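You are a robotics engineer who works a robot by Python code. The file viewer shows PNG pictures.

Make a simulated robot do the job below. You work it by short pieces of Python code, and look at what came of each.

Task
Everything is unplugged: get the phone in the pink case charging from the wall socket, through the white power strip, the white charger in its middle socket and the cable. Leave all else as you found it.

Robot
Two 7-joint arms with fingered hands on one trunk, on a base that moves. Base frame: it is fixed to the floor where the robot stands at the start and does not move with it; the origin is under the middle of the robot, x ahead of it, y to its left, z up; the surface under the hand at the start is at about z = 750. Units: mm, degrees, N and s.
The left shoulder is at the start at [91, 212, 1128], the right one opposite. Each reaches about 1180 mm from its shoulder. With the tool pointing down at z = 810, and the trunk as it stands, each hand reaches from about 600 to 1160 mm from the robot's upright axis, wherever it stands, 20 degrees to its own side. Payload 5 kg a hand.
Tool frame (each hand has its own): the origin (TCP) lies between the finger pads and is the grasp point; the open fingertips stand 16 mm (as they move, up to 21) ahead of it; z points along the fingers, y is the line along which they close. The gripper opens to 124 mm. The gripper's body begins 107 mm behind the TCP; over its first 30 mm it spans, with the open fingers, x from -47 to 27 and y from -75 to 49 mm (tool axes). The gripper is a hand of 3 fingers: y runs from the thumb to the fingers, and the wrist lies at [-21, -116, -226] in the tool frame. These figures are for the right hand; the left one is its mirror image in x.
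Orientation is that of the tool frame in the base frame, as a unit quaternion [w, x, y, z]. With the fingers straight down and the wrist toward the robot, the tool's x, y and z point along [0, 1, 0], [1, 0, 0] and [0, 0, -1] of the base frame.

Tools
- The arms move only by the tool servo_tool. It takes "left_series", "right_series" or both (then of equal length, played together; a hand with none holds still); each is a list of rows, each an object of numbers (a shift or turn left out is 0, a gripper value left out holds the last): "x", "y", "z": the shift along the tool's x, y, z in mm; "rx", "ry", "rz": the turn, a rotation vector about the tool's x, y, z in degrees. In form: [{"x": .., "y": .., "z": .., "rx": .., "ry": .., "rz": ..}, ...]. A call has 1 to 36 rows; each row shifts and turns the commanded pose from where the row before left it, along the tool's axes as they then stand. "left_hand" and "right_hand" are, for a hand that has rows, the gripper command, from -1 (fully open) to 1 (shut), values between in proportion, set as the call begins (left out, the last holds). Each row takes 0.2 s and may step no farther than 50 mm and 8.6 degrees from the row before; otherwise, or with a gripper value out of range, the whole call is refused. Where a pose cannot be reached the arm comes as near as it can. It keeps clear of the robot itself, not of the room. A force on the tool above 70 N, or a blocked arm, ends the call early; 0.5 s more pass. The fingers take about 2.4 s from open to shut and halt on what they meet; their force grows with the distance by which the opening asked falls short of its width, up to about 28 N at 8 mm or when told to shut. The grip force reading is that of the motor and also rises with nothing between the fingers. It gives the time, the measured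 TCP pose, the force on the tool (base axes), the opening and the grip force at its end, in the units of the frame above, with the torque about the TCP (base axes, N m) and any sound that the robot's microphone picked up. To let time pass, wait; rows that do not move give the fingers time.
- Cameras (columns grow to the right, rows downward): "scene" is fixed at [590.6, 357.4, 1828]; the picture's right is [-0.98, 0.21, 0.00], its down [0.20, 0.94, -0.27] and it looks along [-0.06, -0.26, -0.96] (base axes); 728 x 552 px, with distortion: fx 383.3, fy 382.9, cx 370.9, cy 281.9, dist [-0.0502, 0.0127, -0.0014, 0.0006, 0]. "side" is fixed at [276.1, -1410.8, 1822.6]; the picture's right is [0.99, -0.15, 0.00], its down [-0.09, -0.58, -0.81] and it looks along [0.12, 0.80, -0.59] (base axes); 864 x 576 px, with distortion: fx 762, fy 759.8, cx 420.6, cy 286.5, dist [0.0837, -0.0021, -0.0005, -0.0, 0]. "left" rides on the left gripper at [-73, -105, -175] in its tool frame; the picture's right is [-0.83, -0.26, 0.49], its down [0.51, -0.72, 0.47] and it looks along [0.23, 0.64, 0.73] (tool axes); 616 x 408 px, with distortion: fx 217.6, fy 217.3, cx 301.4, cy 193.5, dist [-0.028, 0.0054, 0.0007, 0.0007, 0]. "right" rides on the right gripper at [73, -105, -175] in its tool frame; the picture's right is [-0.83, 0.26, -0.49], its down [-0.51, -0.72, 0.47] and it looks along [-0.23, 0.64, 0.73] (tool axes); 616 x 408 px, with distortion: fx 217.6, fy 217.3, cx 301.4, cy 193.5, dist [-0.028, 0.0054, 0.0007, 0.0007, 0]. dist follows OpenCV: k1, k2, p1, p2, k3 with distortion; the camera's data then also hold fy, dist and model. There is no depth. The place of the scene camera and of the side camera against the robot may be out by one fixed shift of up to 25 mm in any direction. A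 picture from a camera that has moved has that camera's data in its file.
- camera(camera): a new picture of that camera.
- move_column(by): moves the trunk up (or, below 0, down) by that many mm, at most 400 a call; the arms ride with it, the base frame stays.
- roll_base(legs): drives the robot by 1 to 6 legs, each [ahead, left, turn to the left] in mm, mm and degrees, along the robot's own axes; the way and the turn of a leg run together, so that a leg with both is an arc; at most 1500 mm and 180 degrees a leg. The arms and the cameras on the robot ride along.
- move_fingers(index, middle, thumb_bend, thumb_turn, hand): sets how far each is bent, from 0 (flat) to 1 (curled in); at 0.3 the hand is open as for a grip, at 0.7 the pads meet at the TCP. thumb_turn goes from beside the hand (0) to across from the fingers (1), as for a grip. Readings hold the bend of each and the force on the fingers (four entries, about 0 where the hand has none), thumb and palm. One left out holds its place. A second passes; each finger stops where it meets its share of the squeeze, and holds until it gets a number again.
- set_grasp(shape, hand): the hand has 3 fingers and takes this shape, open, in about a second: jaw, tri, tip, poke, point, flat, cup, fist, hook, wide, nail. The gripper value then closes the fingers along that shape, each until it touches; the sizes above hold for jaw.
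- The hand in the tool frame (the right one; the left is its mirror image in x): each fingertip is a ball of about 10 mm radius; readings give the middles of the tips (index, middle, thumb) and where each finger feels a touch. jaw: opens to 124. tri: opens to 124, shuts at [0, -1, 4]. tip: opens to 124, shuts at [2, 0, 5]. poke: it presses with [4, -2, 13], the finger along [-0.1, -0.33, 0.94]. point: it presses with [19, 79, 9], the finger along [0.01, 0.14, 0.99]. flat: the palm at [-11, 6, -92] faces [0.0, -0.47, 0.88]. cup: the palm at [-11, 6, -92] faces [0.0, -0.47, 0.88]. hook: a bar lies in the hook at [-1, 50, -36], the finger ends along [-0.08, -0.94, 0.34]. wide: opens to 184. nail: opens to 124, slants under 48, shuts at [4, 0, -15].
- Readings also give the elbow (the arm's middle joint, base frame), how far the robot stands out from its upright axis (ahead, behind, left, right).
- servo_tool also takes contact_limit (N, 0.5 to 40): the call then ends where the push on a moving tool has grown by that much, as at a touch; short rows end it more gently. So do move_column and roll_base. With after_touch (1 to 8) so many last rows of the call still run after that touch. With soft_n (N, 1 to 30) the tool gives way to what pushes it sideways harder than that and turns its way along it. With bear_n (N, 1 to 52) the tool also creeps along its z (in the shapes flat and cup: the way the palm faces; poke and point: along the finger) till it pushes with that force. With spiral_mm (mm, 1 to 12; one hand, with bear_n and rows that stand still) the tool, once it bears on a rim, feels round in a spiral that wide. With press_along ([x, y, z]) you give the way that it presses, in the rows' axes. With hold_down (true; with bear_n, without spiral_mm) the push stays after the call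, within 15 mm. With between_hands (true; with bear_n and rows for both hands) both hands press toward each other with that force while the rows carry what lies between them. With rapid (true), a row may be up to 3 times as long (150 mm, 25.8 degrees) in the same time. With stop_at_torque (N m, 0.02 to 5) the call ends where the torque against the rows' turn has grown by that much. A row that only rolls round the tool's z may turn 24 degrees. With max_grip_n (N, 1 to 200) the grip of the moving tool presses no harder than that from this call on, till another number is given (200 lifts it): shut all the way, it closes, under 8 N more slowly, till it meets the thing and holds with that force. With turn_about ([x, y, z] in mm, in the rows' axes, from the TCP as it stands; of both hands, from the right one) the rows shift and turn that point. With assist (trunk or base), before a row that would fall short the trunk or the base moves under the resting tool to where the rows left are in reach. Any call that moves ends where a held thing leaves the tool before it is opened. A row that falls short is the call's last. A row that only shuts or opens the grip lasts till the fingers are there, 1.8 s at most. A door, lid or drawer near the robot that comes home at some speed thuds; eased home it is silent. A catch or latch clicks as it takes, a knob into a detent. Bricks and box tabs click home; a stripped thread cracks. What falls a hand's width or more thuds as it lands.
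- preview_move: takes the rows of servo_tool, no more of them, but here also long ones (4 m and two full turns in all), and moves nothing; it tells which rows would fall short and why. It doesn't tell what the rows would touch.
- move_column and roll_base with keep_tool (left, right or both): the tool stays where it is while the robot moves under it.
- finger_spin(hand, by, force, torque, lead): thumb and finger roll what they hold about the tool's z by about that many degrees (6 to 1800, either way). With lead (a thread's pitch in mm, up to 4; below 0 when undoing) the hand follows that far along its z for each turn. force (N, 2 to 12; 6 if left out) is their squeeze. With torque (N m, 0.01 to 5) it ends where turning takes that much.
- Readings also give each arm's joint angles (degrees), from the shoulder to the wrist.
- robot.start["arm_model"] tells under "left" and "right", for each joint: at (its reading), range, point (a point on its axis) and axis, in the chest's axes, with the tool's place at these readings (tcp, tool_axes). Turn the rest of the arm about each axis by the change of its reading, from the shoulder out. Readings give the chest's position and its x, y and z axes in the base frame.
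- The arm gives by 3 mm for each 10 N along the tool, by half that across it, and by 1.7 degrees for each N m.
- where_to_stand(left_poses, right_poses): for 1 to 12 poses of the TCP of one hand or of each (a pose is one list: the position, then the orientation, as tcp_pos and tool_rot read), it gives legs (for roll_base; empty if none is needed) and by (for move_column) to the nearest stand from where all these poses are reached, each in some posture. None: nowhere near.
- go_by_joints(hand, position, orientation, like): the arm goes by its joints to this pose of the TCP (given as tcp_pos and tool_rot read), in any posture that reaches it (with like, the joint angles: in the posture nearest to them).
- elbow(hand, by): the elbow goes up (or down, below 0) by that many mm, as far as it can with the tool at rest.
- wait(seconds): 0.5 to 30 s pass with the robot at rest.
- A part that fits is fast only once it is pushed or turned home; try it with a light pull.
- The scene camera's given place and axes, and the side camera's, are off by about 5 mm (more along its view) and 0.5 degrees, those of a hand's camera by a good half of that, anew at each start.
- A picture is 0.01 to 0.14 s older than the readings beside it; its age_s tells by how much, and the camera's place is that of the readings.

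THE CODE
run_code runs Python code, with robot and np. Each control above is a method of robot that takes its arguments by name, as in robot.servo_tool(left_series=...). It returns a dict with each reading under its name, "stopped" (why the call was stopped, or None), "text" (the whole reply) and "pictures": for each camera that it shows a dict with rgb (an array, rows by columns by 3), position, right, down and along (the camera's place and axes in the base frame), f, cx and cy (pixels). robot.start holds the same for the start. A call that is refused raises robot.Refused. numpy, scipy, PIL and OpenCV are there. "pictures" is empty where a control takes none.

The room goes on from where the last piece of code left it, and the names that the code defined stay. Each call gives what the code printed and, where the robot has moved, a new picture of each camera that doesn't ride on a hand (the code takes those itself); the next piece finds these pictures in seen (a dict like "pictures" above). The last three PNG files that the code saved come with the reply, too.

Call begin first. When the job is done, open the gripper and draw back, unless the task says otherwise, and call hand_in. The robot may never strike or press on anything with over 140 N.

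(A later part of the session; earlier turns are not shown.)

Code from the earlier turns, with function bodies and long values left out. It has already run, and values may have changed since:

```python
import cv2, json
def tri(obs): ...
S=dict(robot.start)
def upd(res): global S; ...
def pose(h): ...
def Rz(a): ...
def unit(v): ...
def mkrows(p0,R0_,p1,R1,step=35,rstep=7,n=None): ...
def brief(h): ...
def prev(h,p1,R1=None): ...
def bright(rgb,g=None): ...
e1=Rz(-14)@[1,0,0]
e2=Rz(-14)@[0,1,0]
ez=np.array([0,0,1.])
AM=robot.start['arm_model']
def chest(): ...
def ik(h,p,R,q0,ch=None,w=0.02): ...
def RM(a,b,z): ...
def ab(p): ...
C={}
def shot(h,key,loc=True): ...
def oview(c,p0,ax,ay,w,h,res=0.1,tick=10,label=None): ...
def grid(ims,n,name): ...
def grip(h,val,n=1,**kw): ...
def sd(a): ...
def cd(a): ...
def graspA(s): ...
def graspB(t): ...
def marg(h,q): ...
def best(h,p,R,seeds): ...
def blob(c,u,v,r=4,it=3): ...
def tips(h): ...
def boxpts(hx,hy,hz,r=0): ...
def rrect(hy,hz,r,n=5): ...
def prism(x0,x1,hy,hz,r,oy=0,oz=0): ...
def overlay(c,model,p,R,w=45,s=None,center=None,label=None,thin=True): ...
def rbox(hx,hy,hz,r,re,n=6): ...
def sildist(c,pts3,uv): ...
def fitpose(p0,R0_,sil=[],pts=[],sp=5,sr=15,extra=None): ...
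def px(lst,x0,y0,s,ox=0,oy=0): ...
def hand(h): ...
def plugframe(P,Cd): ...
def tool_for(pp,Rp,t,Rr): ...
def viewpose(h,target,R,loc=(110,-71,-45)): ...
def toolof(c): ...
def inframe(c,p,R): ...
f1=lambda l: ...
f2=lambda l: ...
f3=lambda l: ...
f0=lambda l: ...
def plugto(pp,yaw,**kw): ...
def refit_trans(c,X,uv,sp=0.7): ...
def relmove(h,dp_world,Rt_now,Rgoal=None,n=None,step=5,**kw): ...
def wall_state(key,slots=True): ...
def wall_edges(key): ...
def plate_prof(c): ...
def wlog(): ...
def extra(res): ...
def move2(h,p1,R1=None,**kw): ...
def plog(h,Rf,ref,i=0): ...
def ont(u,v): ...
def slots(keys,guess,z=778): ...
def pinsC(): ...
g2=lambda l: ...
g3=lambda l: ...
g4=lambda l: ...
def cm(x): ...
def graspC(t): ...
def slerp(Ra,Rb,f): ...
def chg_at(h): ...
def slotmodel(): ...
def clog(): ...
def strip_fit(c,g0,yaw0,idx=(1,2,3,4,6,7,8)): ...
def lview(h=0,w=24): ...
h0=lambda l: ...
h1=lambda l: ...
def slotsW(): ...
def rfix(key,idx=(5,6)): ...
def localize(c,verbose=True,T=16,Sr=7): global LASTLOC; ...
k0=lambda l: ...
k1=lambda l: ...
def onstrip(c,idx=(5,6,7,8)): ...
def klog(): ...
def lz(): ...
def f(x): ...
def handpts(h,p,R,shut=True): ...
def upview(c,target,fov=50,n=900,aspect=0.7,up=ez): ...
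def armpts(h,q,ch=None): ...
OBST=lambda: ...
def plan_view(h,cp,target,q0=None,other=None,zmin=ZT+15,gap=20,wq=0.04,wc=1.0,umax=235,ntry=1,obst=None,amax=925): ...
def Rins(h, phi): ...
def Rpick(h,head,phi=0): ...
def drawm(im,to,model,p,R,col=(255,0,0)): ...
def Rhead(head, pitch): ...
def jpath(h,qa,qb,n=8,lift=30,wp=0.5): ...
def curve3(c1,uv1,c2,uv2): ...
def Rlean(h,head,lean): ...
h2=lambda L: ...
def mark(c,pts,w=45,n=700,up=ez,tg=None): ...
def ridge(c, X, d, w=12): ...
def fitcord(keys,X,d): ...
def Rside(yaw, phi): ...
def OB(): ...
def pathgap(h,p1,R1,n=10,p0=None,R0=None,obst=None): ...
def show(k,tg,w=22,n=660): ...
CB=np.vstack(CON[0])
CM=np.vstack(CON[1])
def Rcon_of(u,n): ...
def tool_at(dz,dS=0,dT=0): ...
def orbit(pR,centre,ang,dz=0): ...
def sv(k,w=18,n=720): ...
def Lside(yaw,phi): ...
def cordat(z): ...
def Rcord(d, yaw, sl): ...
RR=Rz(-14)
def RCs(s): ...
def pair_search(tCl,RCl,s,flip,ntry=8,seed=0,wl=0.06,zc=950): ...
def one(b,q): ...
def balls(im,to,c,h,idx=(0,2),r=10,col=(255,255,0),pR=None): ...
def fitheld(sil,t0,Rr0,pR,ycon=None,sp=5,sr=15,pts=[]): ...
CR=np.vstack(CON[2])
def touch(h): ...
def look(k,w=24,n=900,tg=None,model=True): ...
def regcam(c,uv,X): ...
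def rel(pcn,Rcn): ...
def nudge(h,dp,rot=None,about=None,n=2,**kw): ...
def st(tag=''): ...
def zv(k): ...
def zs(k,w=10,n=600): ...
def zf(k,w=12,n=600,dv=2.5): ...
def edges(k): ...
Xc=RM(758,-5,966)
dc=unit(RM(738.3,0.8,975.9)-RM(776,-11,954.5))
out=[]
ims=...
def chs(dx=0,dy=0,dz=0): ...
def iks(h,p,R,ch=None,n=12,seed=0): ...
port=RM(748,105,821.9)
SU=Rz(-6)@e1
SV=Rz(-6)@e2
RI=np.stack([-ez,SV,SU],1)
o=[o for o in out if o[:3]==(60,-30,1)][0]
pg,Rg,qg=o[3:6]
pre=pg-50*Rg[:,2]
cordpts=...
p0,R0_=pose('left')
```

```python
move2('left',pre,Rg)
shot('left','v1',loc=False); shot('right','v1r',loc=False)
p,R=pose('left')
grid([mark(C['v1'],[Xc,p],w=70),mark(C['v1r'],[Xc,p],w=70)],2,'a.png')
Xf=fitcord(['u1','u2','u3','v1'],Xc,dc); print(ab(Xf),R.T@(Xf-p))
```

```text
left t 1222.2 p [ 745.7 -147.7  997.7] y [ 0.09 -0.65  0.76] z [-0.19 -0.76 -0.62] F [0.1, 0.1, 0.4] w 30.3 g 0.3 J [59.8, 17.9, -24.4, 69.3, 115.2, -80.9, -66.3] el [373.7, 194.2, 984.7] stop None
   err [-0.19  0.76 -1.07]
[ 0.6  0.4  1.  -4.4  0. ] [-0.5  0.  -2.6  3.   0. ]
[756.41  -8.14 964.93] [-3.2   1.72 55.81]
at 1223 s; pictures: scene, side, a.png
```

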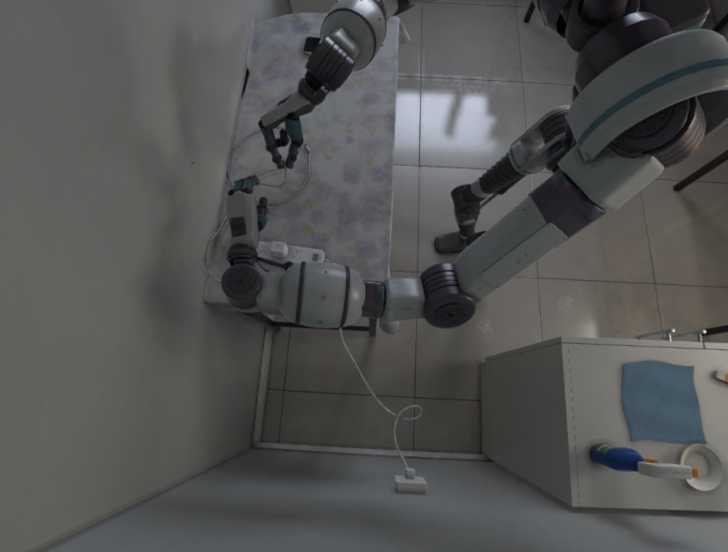

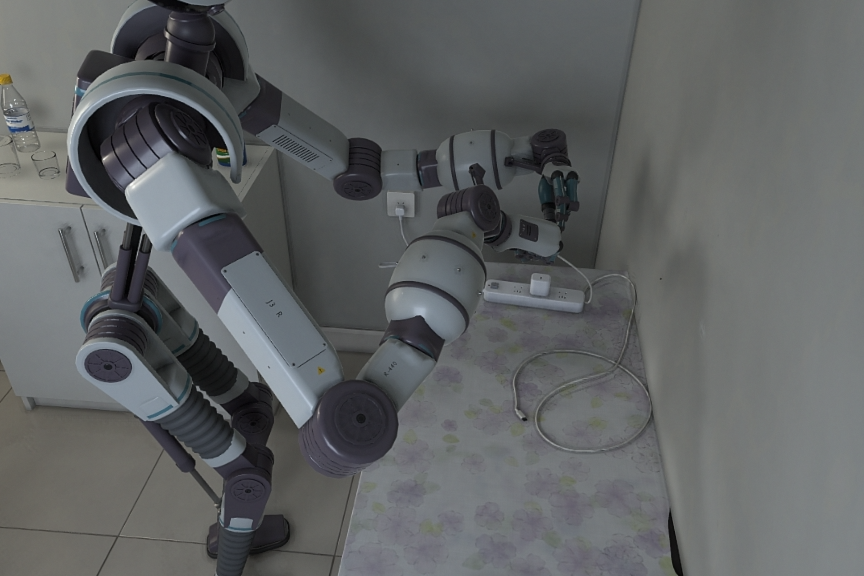

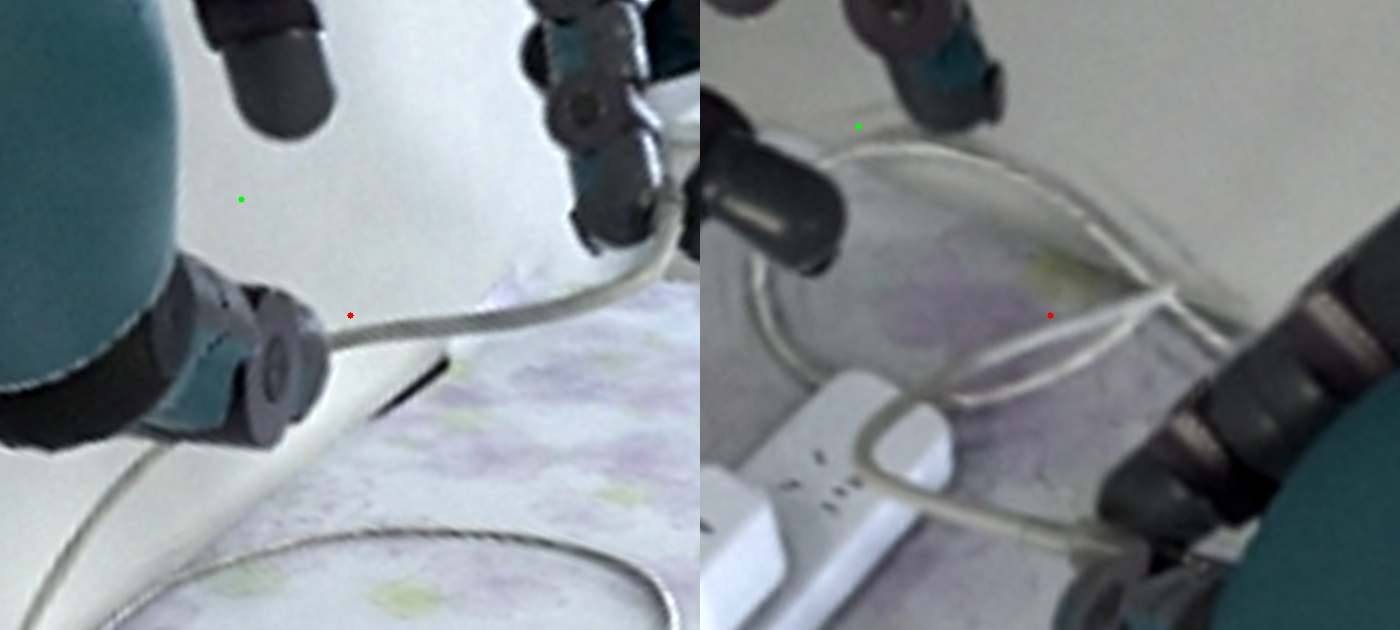

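```python
for k in ['u1','u2','u3','v1','v1r']:
    n_,t_=ridge(C[k],Xc,dc,w=7); print(k,(RR.T@n_).round(2),round(t_,1),(R.T@n_).round(2))
Xf=fitcord(['v1','v1r'],Xc,dc); print(ab(Xf),R.T@(Xf-p))
```

```text
u1 [ 0.31 -0.48  0.82] 0.6 [ 0.07  0.99 -0.13]
u2 [ 0.28 -0.55  0.79] -5.0 [ 0.03  1.   -0.06]
u3 [ 0.49 -0.03  0.87] 1.0 [ 0.3   0.8  -0.52]
v1 [ 0.47 -0.09  0.88] -4.4 [ 0.27  0.84 -0.48]
v1r [-0.54 -0.55 -0.64] 3.6 [-0.48 -0.29  0.83]
[-4.4  3.6  0. ] [0. 0. 0.]
[755.83  -4.95 962.15] [-2.73 -2.45 55.04]
at 1223 s; pictures: none, as the robot has not moved
```

```python
tg=np.array([-1.5,-0.5,2.8])
pg=Xf-Rg@tg
move2('left',pg,Rg,step=10)
shot('left','v2',loc=False); shot('right','v2r',loc=False)
p,R=pose('left'); ft=[p+R@np.array(S['left_fingertips'][i]) for i in (0,2)]
grid([mark(C['v2'],[p+R@tg]+ft,w=45),mark(C['v2r'],[p+R@tg]+ft,w=45)],2,'a.png')
print(S['left_fingertips'])
```

```text
left t 1227.0 p [ 733.8 -186.7  963.4] y [ 0.09 -0.64  0.77] z [-0.19 -0.77 -0.61] F [0.3, 0.0, -0.2] w 30.3 g 0.0 J [57.5, 15.1, -25.2, 68.9, 113.5, -78.9, -68.9] el [360.0, 173.5, 966.5] stop None
   err [-0.43 -0.72 -0.58]
[[-1.6, 24.8, 5.1], [13.1, -4.4, -57.3], [0.2, -26.3, 2.9]]
at 1228 s; pictures: scene, side, a.png
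```

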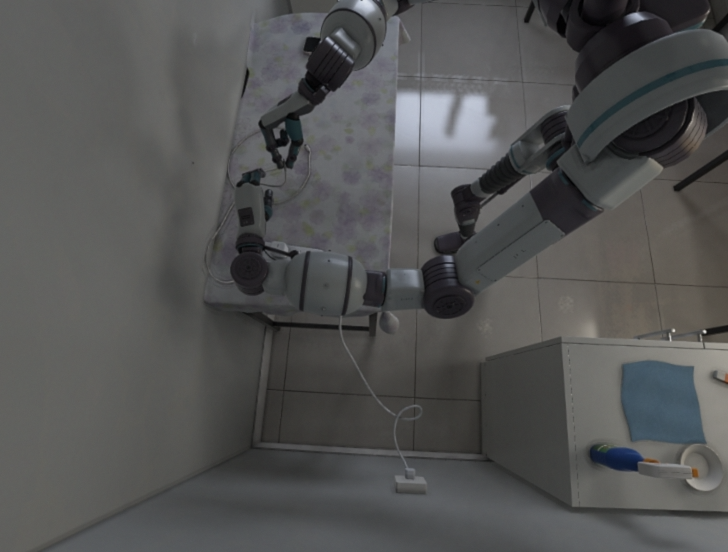

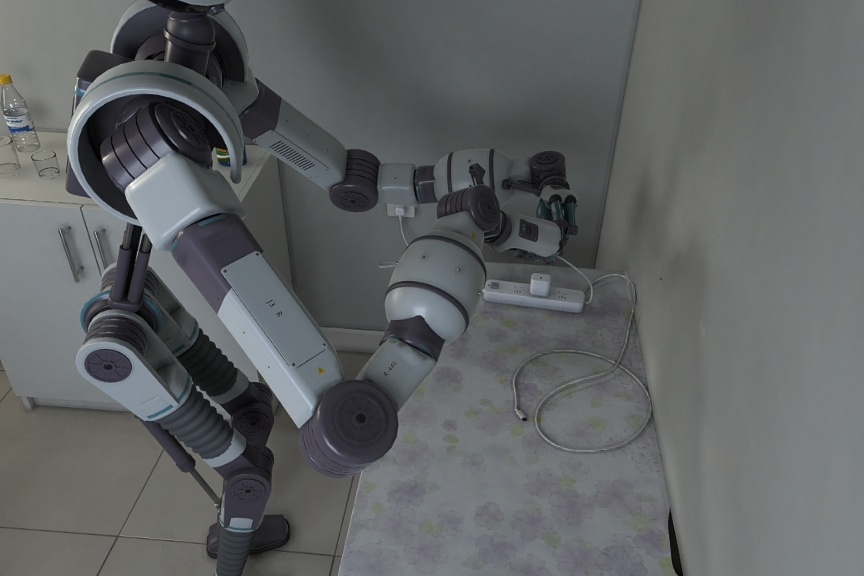

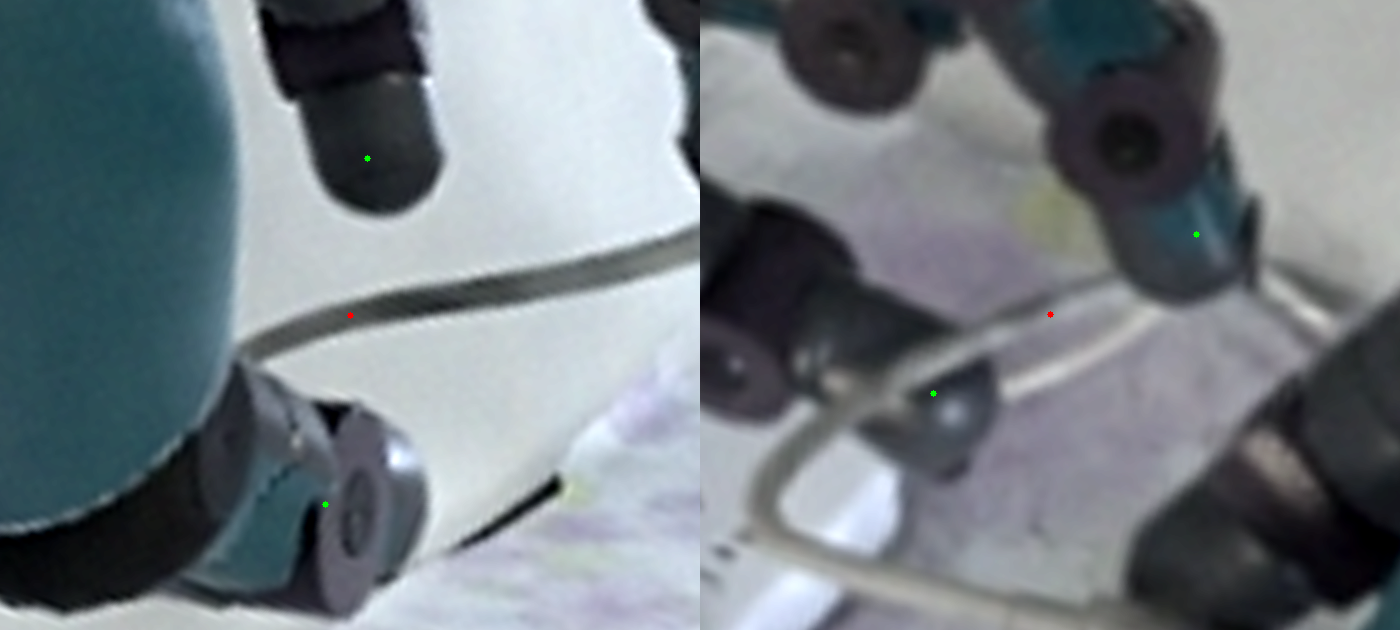

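```python
grip('left',1.0,n=1,max_grip_n=10); upd(robot.wait(seconds=1.0)); brief('left'); print(S['left_fingertips'],touch('left'),S['left_finger forces'])
shot('left','v3',loc=False); shot('right','v3r',loc=False)
p,R=pose('left'); ft=[p+R@np.array(S['left_fingertips'][i]) for i in (0,2)]
grid([mark(C['v3'],[p+R@tg]+ft,w=60),mark(C['v3r'],[p+R@tg]+ft,w=60)],2,'a.png')
```

```text
left t 1233.1 p [ 733.8 -186.5  963.6] y [ 0.09 -0.64  0.77] z [-0.19 -0.77 -0.61] F [0.2, -0.3, 0.7] w 0.0 g 10.5 J [57.5, 15.1, -25.2, 68.9, 113.5, -78.9, -68.9] el [360.0, 173.5, 966.5] stop None
[[-3.1, 5.1, 5.0], [13.6, -2.9, -71.9], [-1.7, -9.7, 3.8]] [] [0.1, 0.0, 0.1, 0.1, 0.0, 0.0]
at 1233 s; pictures: scene, side, a.png
```

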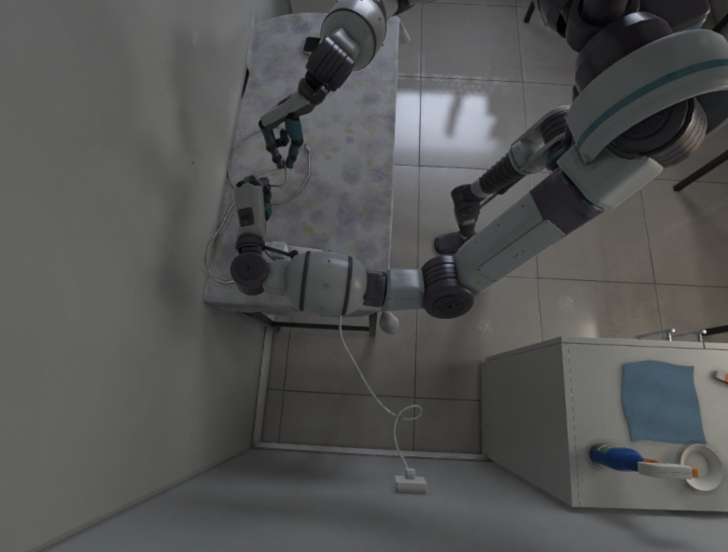

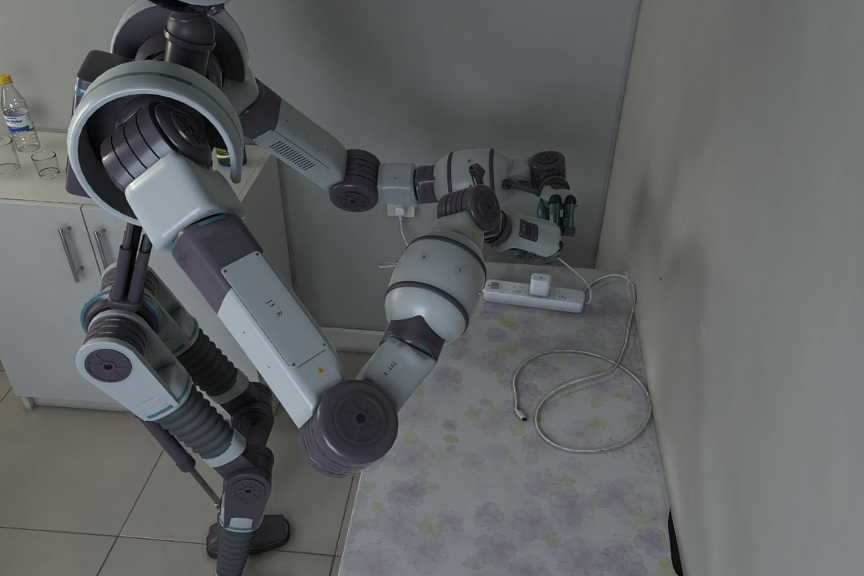

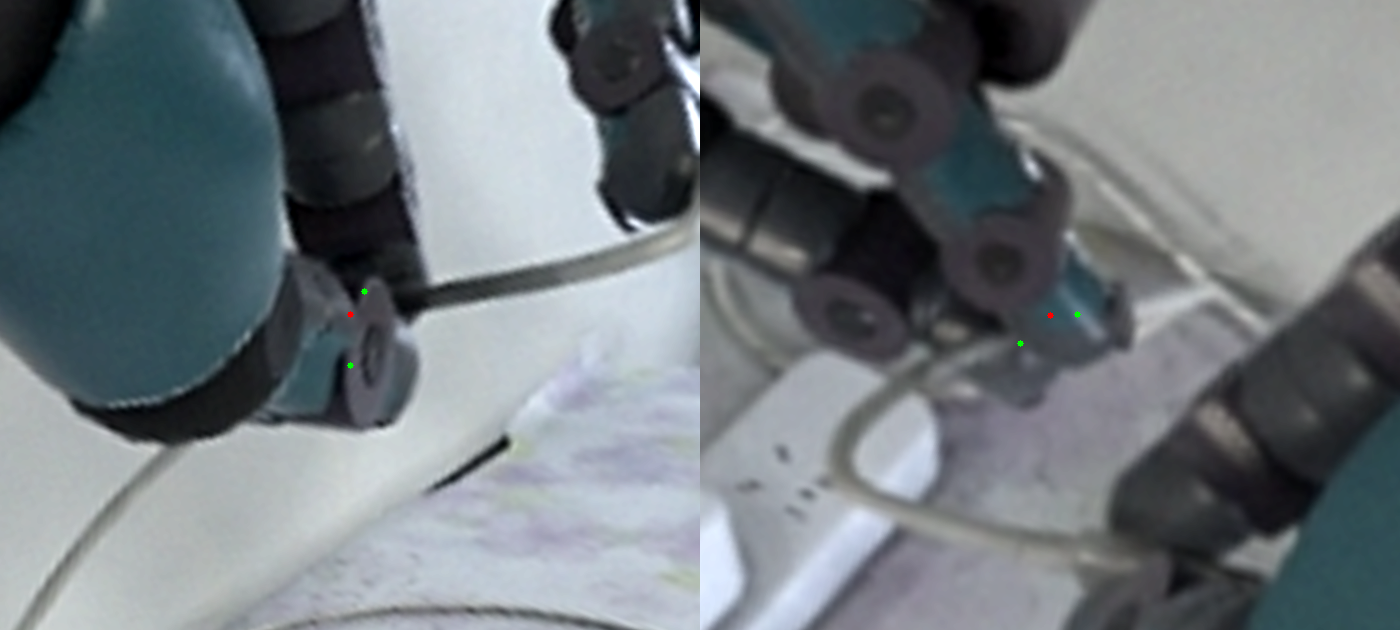

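```python
def both(pl,Rl,pr,Rr,step=15,rstep=5,**kw):
    a=pose('left'); b_=pose('right')
    n=max(len(mkrows(*a,pl,Rl,step,rstep)),len(mkrows(*b_,pr,Rr,step,rstep)))
    res=upd(robot.servo_tool(left_series=mkrows(*a,pl,Rl,n=n),right_series=mkrows(*b_,pr,Rr,n=n),**kw)); brief('left'); brief('right'); return res
def gap2(pl,Rl,pr,Rr):
    P1,r1=handpts('left',pl,Rl); P2,r2=handpts('right',pr,Rr); return (np.linalg.norm(P1[:,None]-P2[None],axis=2)-r1[:,None]-r2[None]).min()
pl0,Rl0=pose('left'); pr0,Rr0=pose('right')
Rr1=Rz(-20)@Rr0; pr1=pr0+RM(-10,0,0); 
dline=Rz(-14+65)@np.array([1,0,-0.05]); pl1=pr1+100*unit(dline); Rl1=Rz(50)@Rl0
print(ab(pl1),RR.T@Rl1,gap2(pl1,Rl1,pr1,Rr1))
print(ik('left',pl1,Rl1,S['left_joint angles']),ik('right',pr1,Rr1,S['right_joint angles']))
for t in (0.25,.5,.75): print(np.linalg.norm(pl0+(pl1-pl0)*t-pr0-(pr1-pr0)*t),gap2(pl0+(pl1-pl0)*t,slerp(Rl0,Rl1,t),pr0+(pr1-pr0)*t,slerp(Rr0,Rr1,t)))
```

```text
[743.49  39.47 981.01] [[ 0.51  0.61  0.6 ]
 [ 0.84 -0.2  -0.51]
 [-0.19  0.77 -0.61]] 56.00000000000003
(array([ 29.93,   2.93,  -3.08, 107.57,  64.25, -49.43, -39.14]), np.float64(0.013870545510802475)) (array([ 53.7 ,  36.93, -48.21, 127.25,  10.74, -90.27, 107.24]), np.float64(0.00414019883764351))
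75.81397816822805 31.813978168228033
83.0389108445959 39.038910844595875
91.17496523548864 47.17496523548867
at 1233 s; pictures: none, as the robot has not moved
```

```python
both(pl1,Rl1,pr1,Rr1,step=8,rstep=4)
upd(robot.wait(seconds=0.5)); print(S['left_mean force'],S['right_mean force'],touch('right'),touch('left'),S['left_fingertips'])
shot('left','v4',loc=False); shot('right','v4r',loc=False)
m_=(pose('left')[0]+pose('right')[0])/2
grid([mark(C['v4'],[m_],w=100),mark(C['v4r'],[m_],w=100)],2,'a.png')
```

```text
left t 1236.3 p [ 731.1 -141.1  981.1] y [ 0.55 -0.34  0.76] z [ 0.46 -0.64 -0.62] F [-1.1, -1.1, 0.3] w 0.0 g 10.5 J [34.7, 23.5, -21.5, 107.3, 68.2, -29.1, -24.7] el [195.9, 241.1, 897.3] stop None
right t 1236.3 p [ 667.2 -218.7  984.4] y [ 0.78 -0.63 -0.  ] z [ 0.36  0.45 -0.82] F [0.4, -0.2, 1.1] w 1.0 g 9.1 J [53.7, 37.2, -48.5, 127.2, 11.0, -90.0, 107.6] el [290.0, -628.5, 999.9] stop None
[-0.24, -0.03, -0.24] [0.3, 0.24, 0.06] ['right_touch: [[1.5, -1.8, 4.3], -, [0.4, -6.1, 4.4]]'] [] [[-4.0, 5.9, 5.1], [13.6, -2.9, -71.9], [-1.7, -9.7, 3.8]]
at 1237 s; pictures: scene, side, a.png
```

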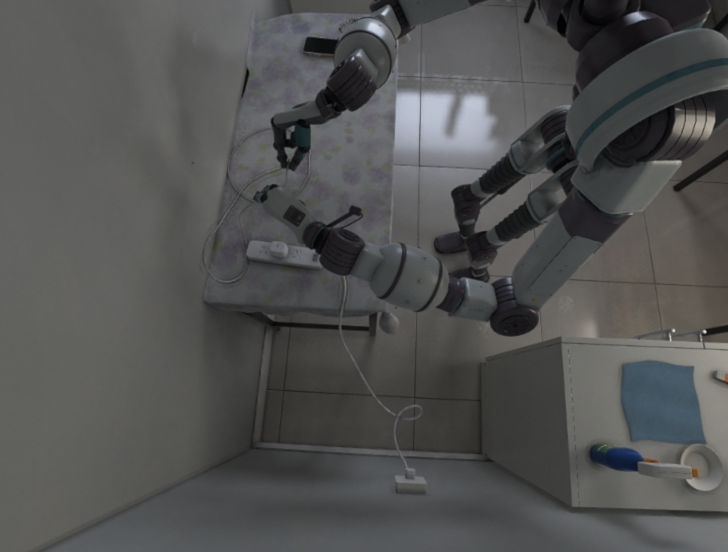

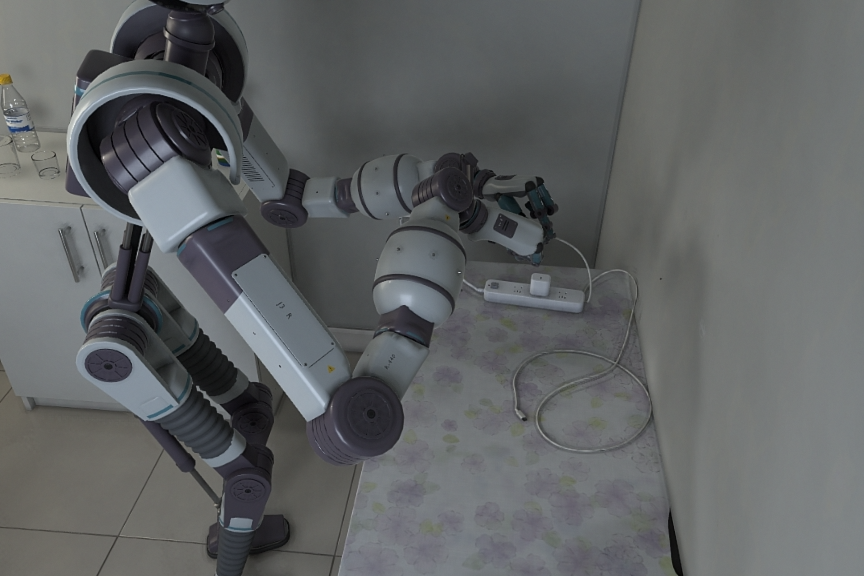

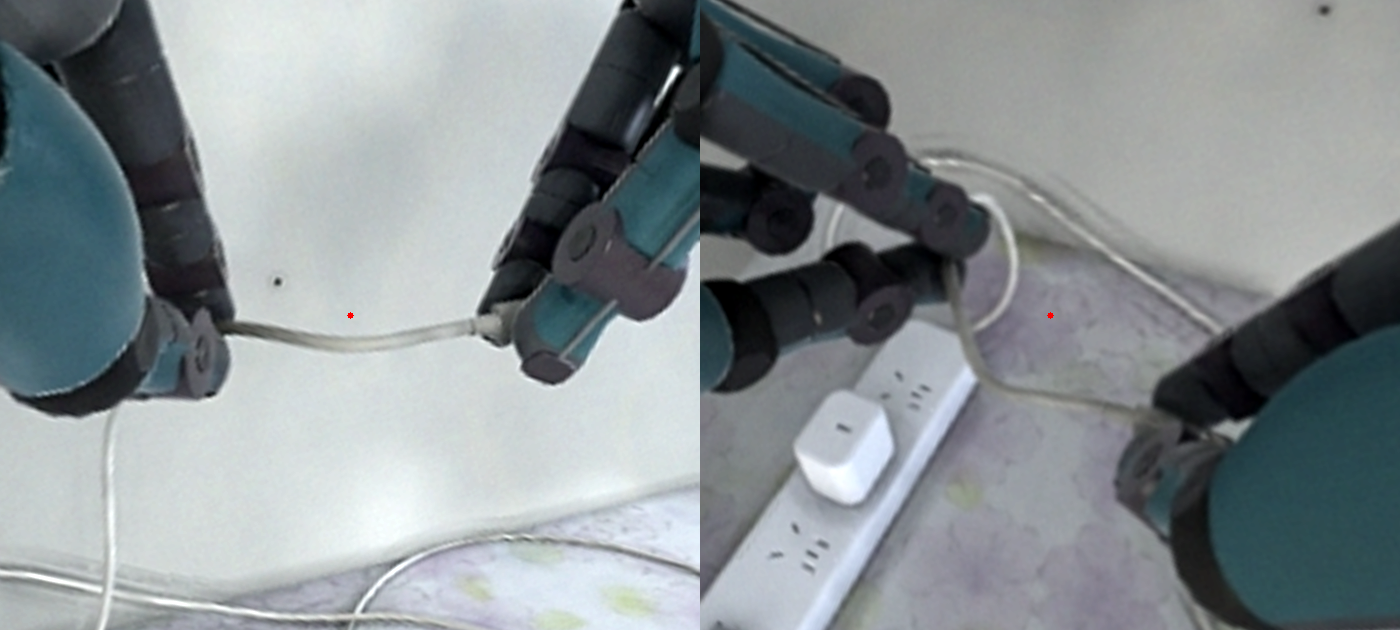

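```python
dl=unit(pose('left')[0]-pose('right')[0])
for i in range(10):
    nudge('left',2.5*dl,n=2); upd(robot.wait(seconds=0.5))
    Fl=np.array(S['left_mean force']); Fr=np.array(S['right_mean force']); T=(Fr@dl-Fl@dl)/2
    print(i,round(np.linalg.norm(pose('left')[0]-pose('right')[0]),1),'T %.2f'%T,Fl,Fr,touch('right'),S['right_width'],S['left_fingertips'][0])
    if T>2.5 or S['stopped']: break
shot('left','v4',loc=False); shot('right','v4r',loc=False)
m_=(pose('left')[0]+pose('right')[0])/2
grid([mark(C['v4'],[m_],w=100),mark(C['v4r'],[m_],w=100)],2,'a.png')
```

```text
0 102.3 T 0.56 [-0.12 -0.48 -0.21] [0.47 0.5  0.02] ['right_touch: [[1.5, -0.5, 3.5], -, [-0.5, -6.0, 4.4]]'] 1.3 [-4.0, 5.9, 5.1]
1 105.8 T 1.20 [-0.95 -1.09 -0.15] [ 0.53  0.81 -0.02] ['right_touch: [[1.6, -1.0, 4.1], -, [-0.7, -6.6, 4.0]]'] 1.3 [-3.8, 5.6, 5.0]
2 108.7 T 1.78 [-1.24 -1.18 -0.18] [0.9  1.66 0.04] ['right_touch: [[2.5, -1.1, 4.5], -, [0.1, -6.4, 3.5]]'] 1.3 [-3.8, 5.6, 5.0]
3 110.8 T 1.98 [-0.76 -1.58 -0.49] [ 1.57  1.63 -0.03] ['right_touch: [[2.5, -1.1, 4.6], -, [0.5, -5.8, 4.4]]'] 1.3 [-3.8, 5.6, 5.0]
4 113.2 T 1.80 [-1.43 -1.08  0.23] [ 1.13  1.47 -0.05] ['right_touch: [[2.7, -1.2, 5.4], -, [0.6, -5.9, 3.9]]'] 0.3 [-3.8, 5.6, 5.0]
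5 115.5 T 2.84 [-1.87 -2.1  -0.05] [ 2.05  2.03 -0.15] ['right_touch: [[1.8, -1.5, 5.2], -, [-0.5, -7.7, 3.5]]'] 0.3 [-3.8, 5.6, 5.0]
at 1249 s; pictures: scene, side, a.png
```

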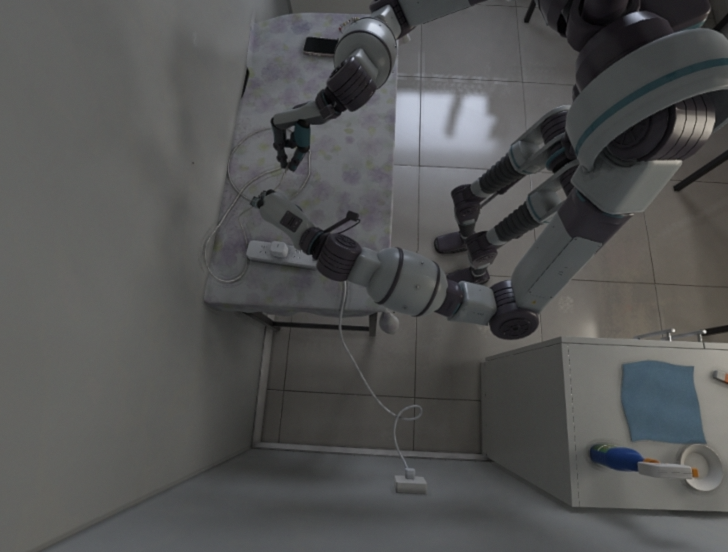

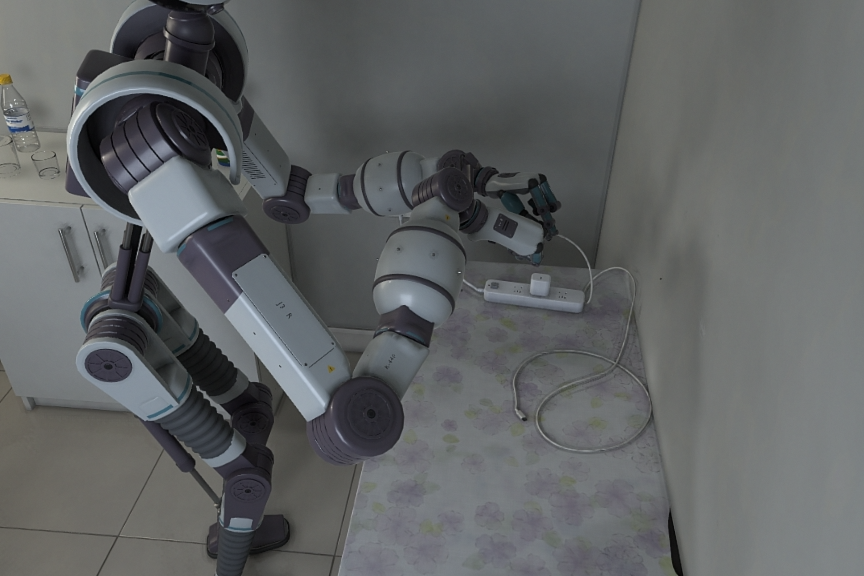

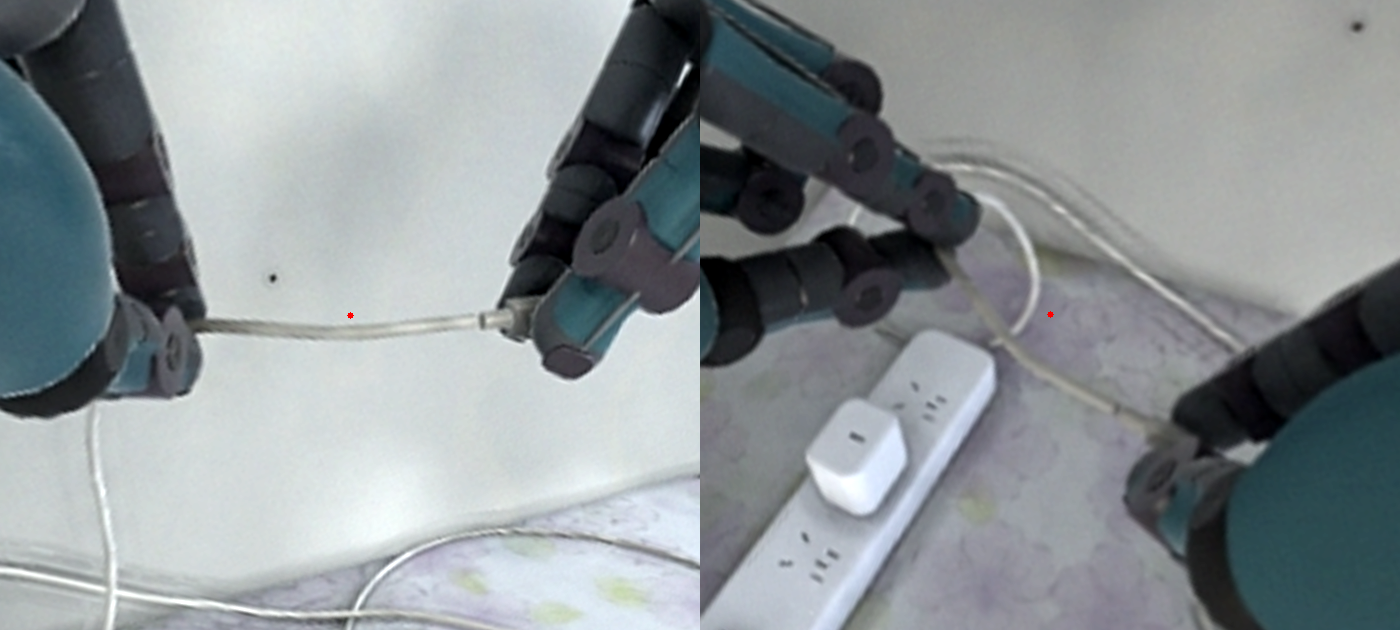

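```python
for i in range(4):
    nudge('left',2.0*dl,n=2); upd(robot.wait(seconds=0.5))
    Fl=np.array(S['left_mean force']); Fr=np.array(S['right_mean force']); T=(Fr@dl-Fl@dl)/2
    print(i,round(np.linalg.norm(pose('left')[0]-pose('right')[0]),1),'T %.2f'%T,Fl,Fr,touch('right'),S['right_width'],S['left_fingertips'][0])
    if T>4.5 or T<1 or S['stopped']: break
shot('left','v4',loc=False); shot('right','v4r',loc=False)
m_=(pose('left')[0]+pose('right')[0])/2
grid([mark(C['v4'],[m_],w=100),mark(C['v4r'],[m_],w=100)],2,'a.png')
```

```text
0 117.2 T 4.16 [-3.17 -2.82 -0.14] [ 3.04  2.86 -0.34] ['right_touch: [[3.0, -0.8, 5.0], -, [-1.0, -7.1, 2.5]]'] 1.9 [-3.8, 5.6, 5.0]
1 118.5 T 4.57 [-3.37 -3.31 -0.25] [ 3.05  3.26 -0.12] ['right_touch: [[2.8, -1.1, 5.3], -, [-1.2, -7.0, 3.2]]'] 1.9 [-3.8, 5.6, 5.0]
at 1255 s; pictures: scene, side, a.png
```

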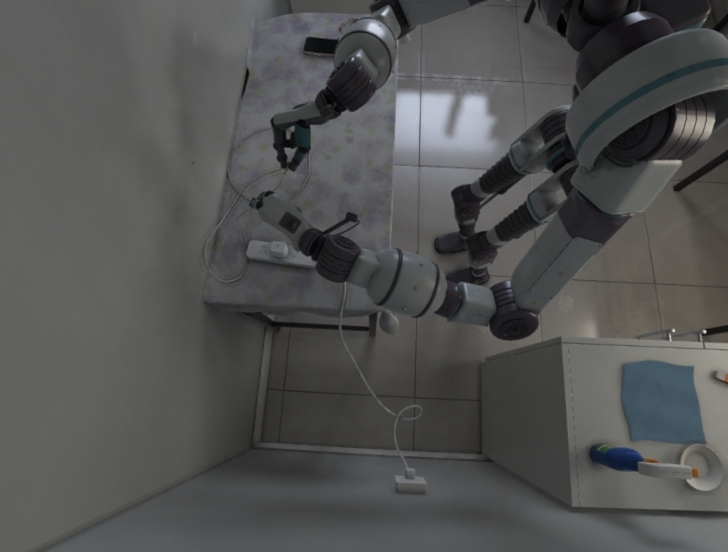

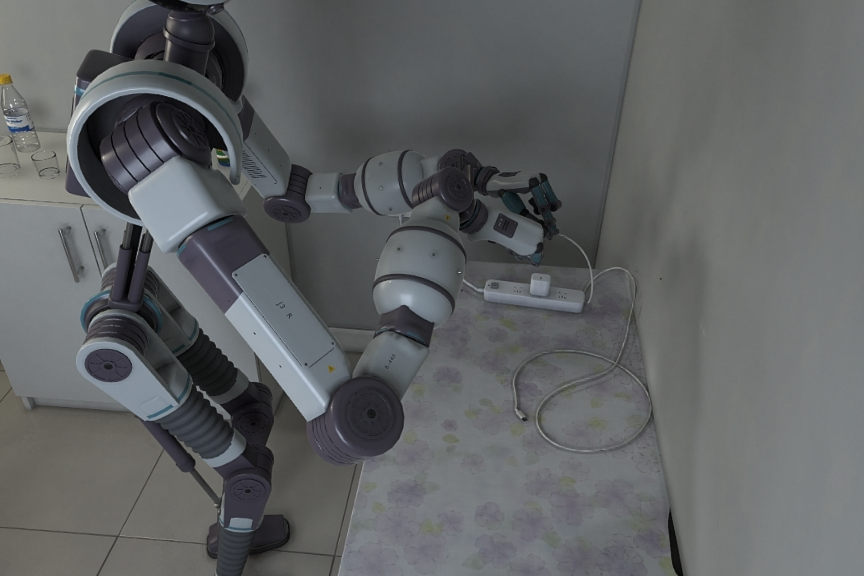

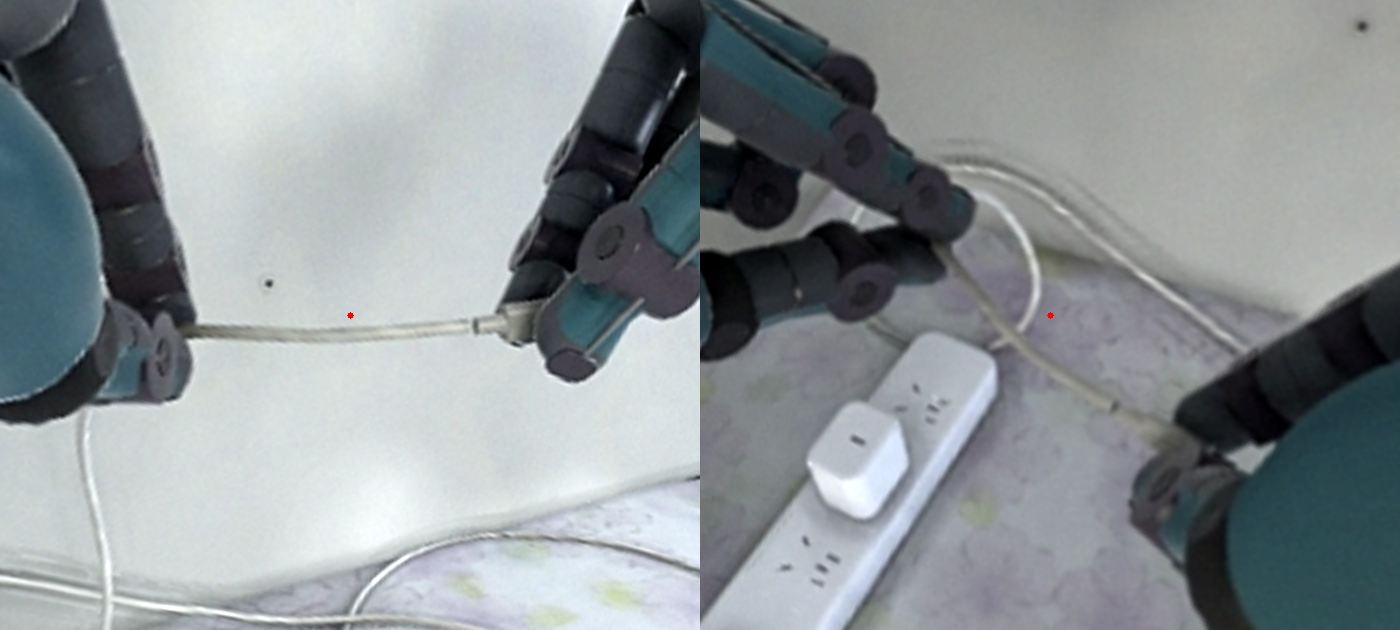

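```python
nudge('left',-6*dl,n=3)
grip('right',0.3,n=1); upd(robot.wait(seconds=1.0))
shot('left','v5',loc=False); shot('right','v5r',loc=False)
m_=(pose('left')[0]+pose('right')[0])/2
grid([mark(C['v5'],[m_],w=100),mark(C['v5r'],[m_],w=100)],2,'a.png'); brief('right'); brief('left')
```

```text
right t 1261.9 p [ 666.9 -218.6  983.7] y [ 0.78 -0.63 -0.  ] z [ 0.36  0.45 -0.82] F [-0.2, 0.5, -0.3] w 42.4 g 0.0 J [53.7, 37.2, -48.5, 127.2, 11.0, -90.0, 107.6] el [293.8, -628.1, 1001.6] stop None
left t 1261.9 p [ 739.9 -131.9  981.4] y [ 0.55 -0.34  0.76] z [ 0.46 -0.64 -0.62] F [0.1, 0.1, -0.7] w 0.0 g 10.2 J [35.6, 24.5, -21.5, 106.1, 70.9, -28.8, -26.4] el [206.1, 249.1, 899.4] stop None
at 1262 s; pictures: scene, side, a.png
```

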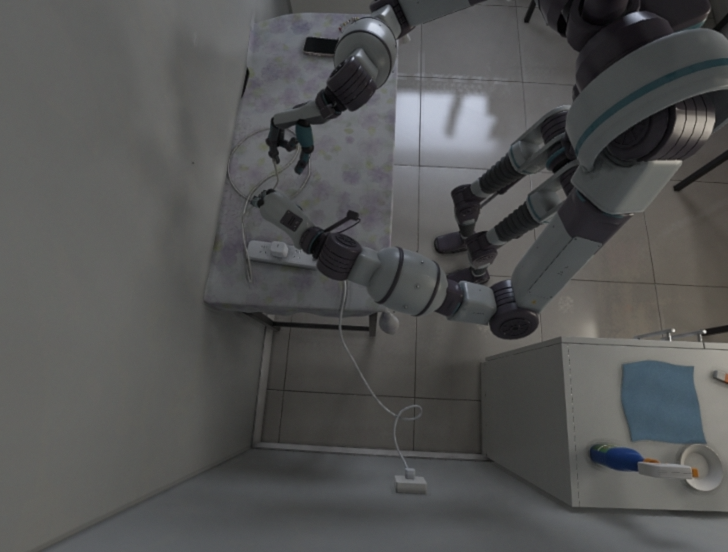

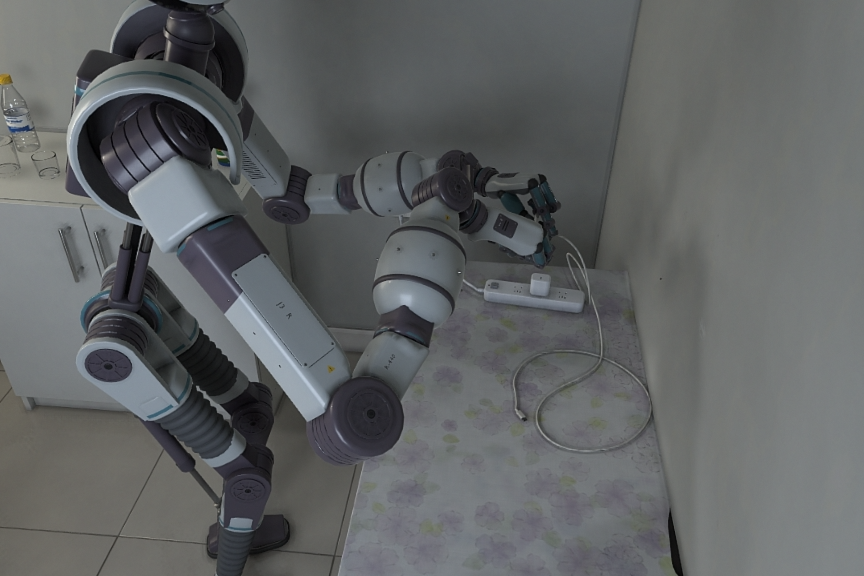

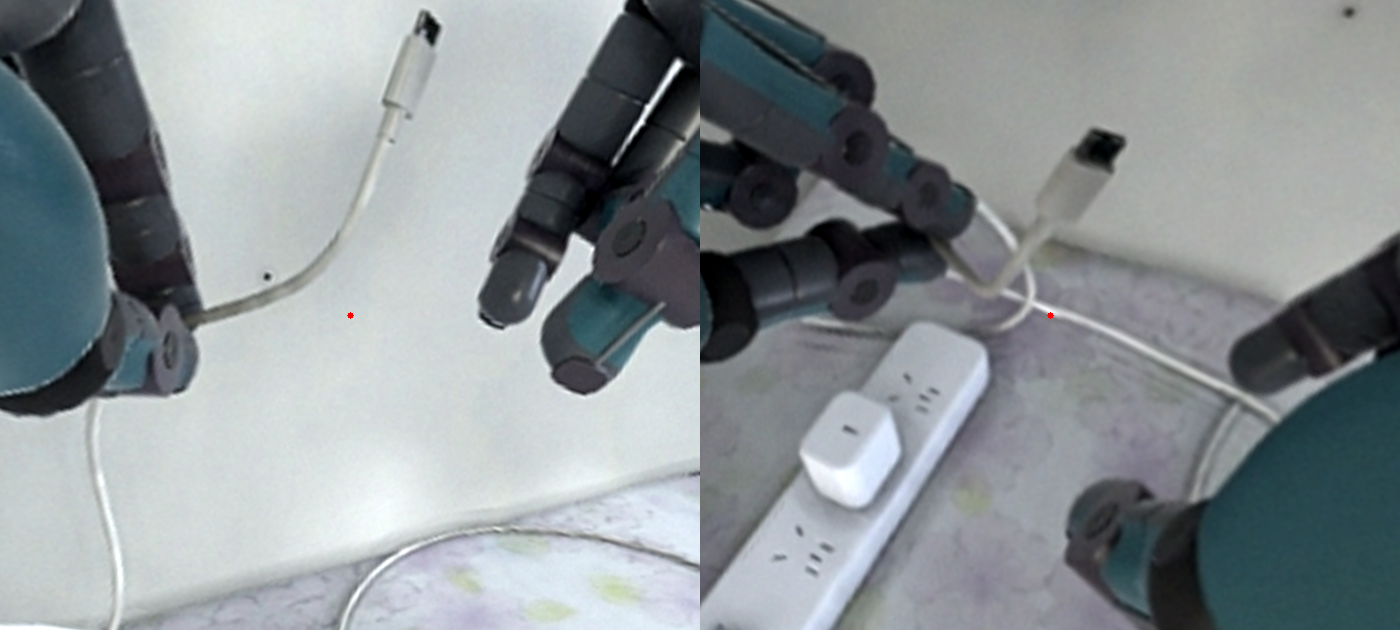

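```python
upd(robot.wait(seconds=2.0))
shot('left','v6',loc=False); shot('right','v6r',loc=False)
_,_,bl=upview(C['v5'],m_,100,n=700,aspect=0.9); _,_,br=upview(C['v5r'],m_,100,n=700,aspect=0.9)
X0,e_=tri([(C['v5'],*one(bl,(408,75))),(C['v5r'],*one(br,(373,190)))]); print(ab(X0),e_)
i1,t1_,b1=show('v6',X0,w=24); i2,t2_,b2=show('v6r',X0,w=24)
grid([i1,i2],2,'a.png')
print(np.shape(CB),np.shape(CM),np.shape(CR))
```

```text
[ 710.72   -9.61 1047.01] [0.45 0.45]
(40, 3) (40, 3) (40, 3)
at 1264 s; pictures: scene, side, a.png
```

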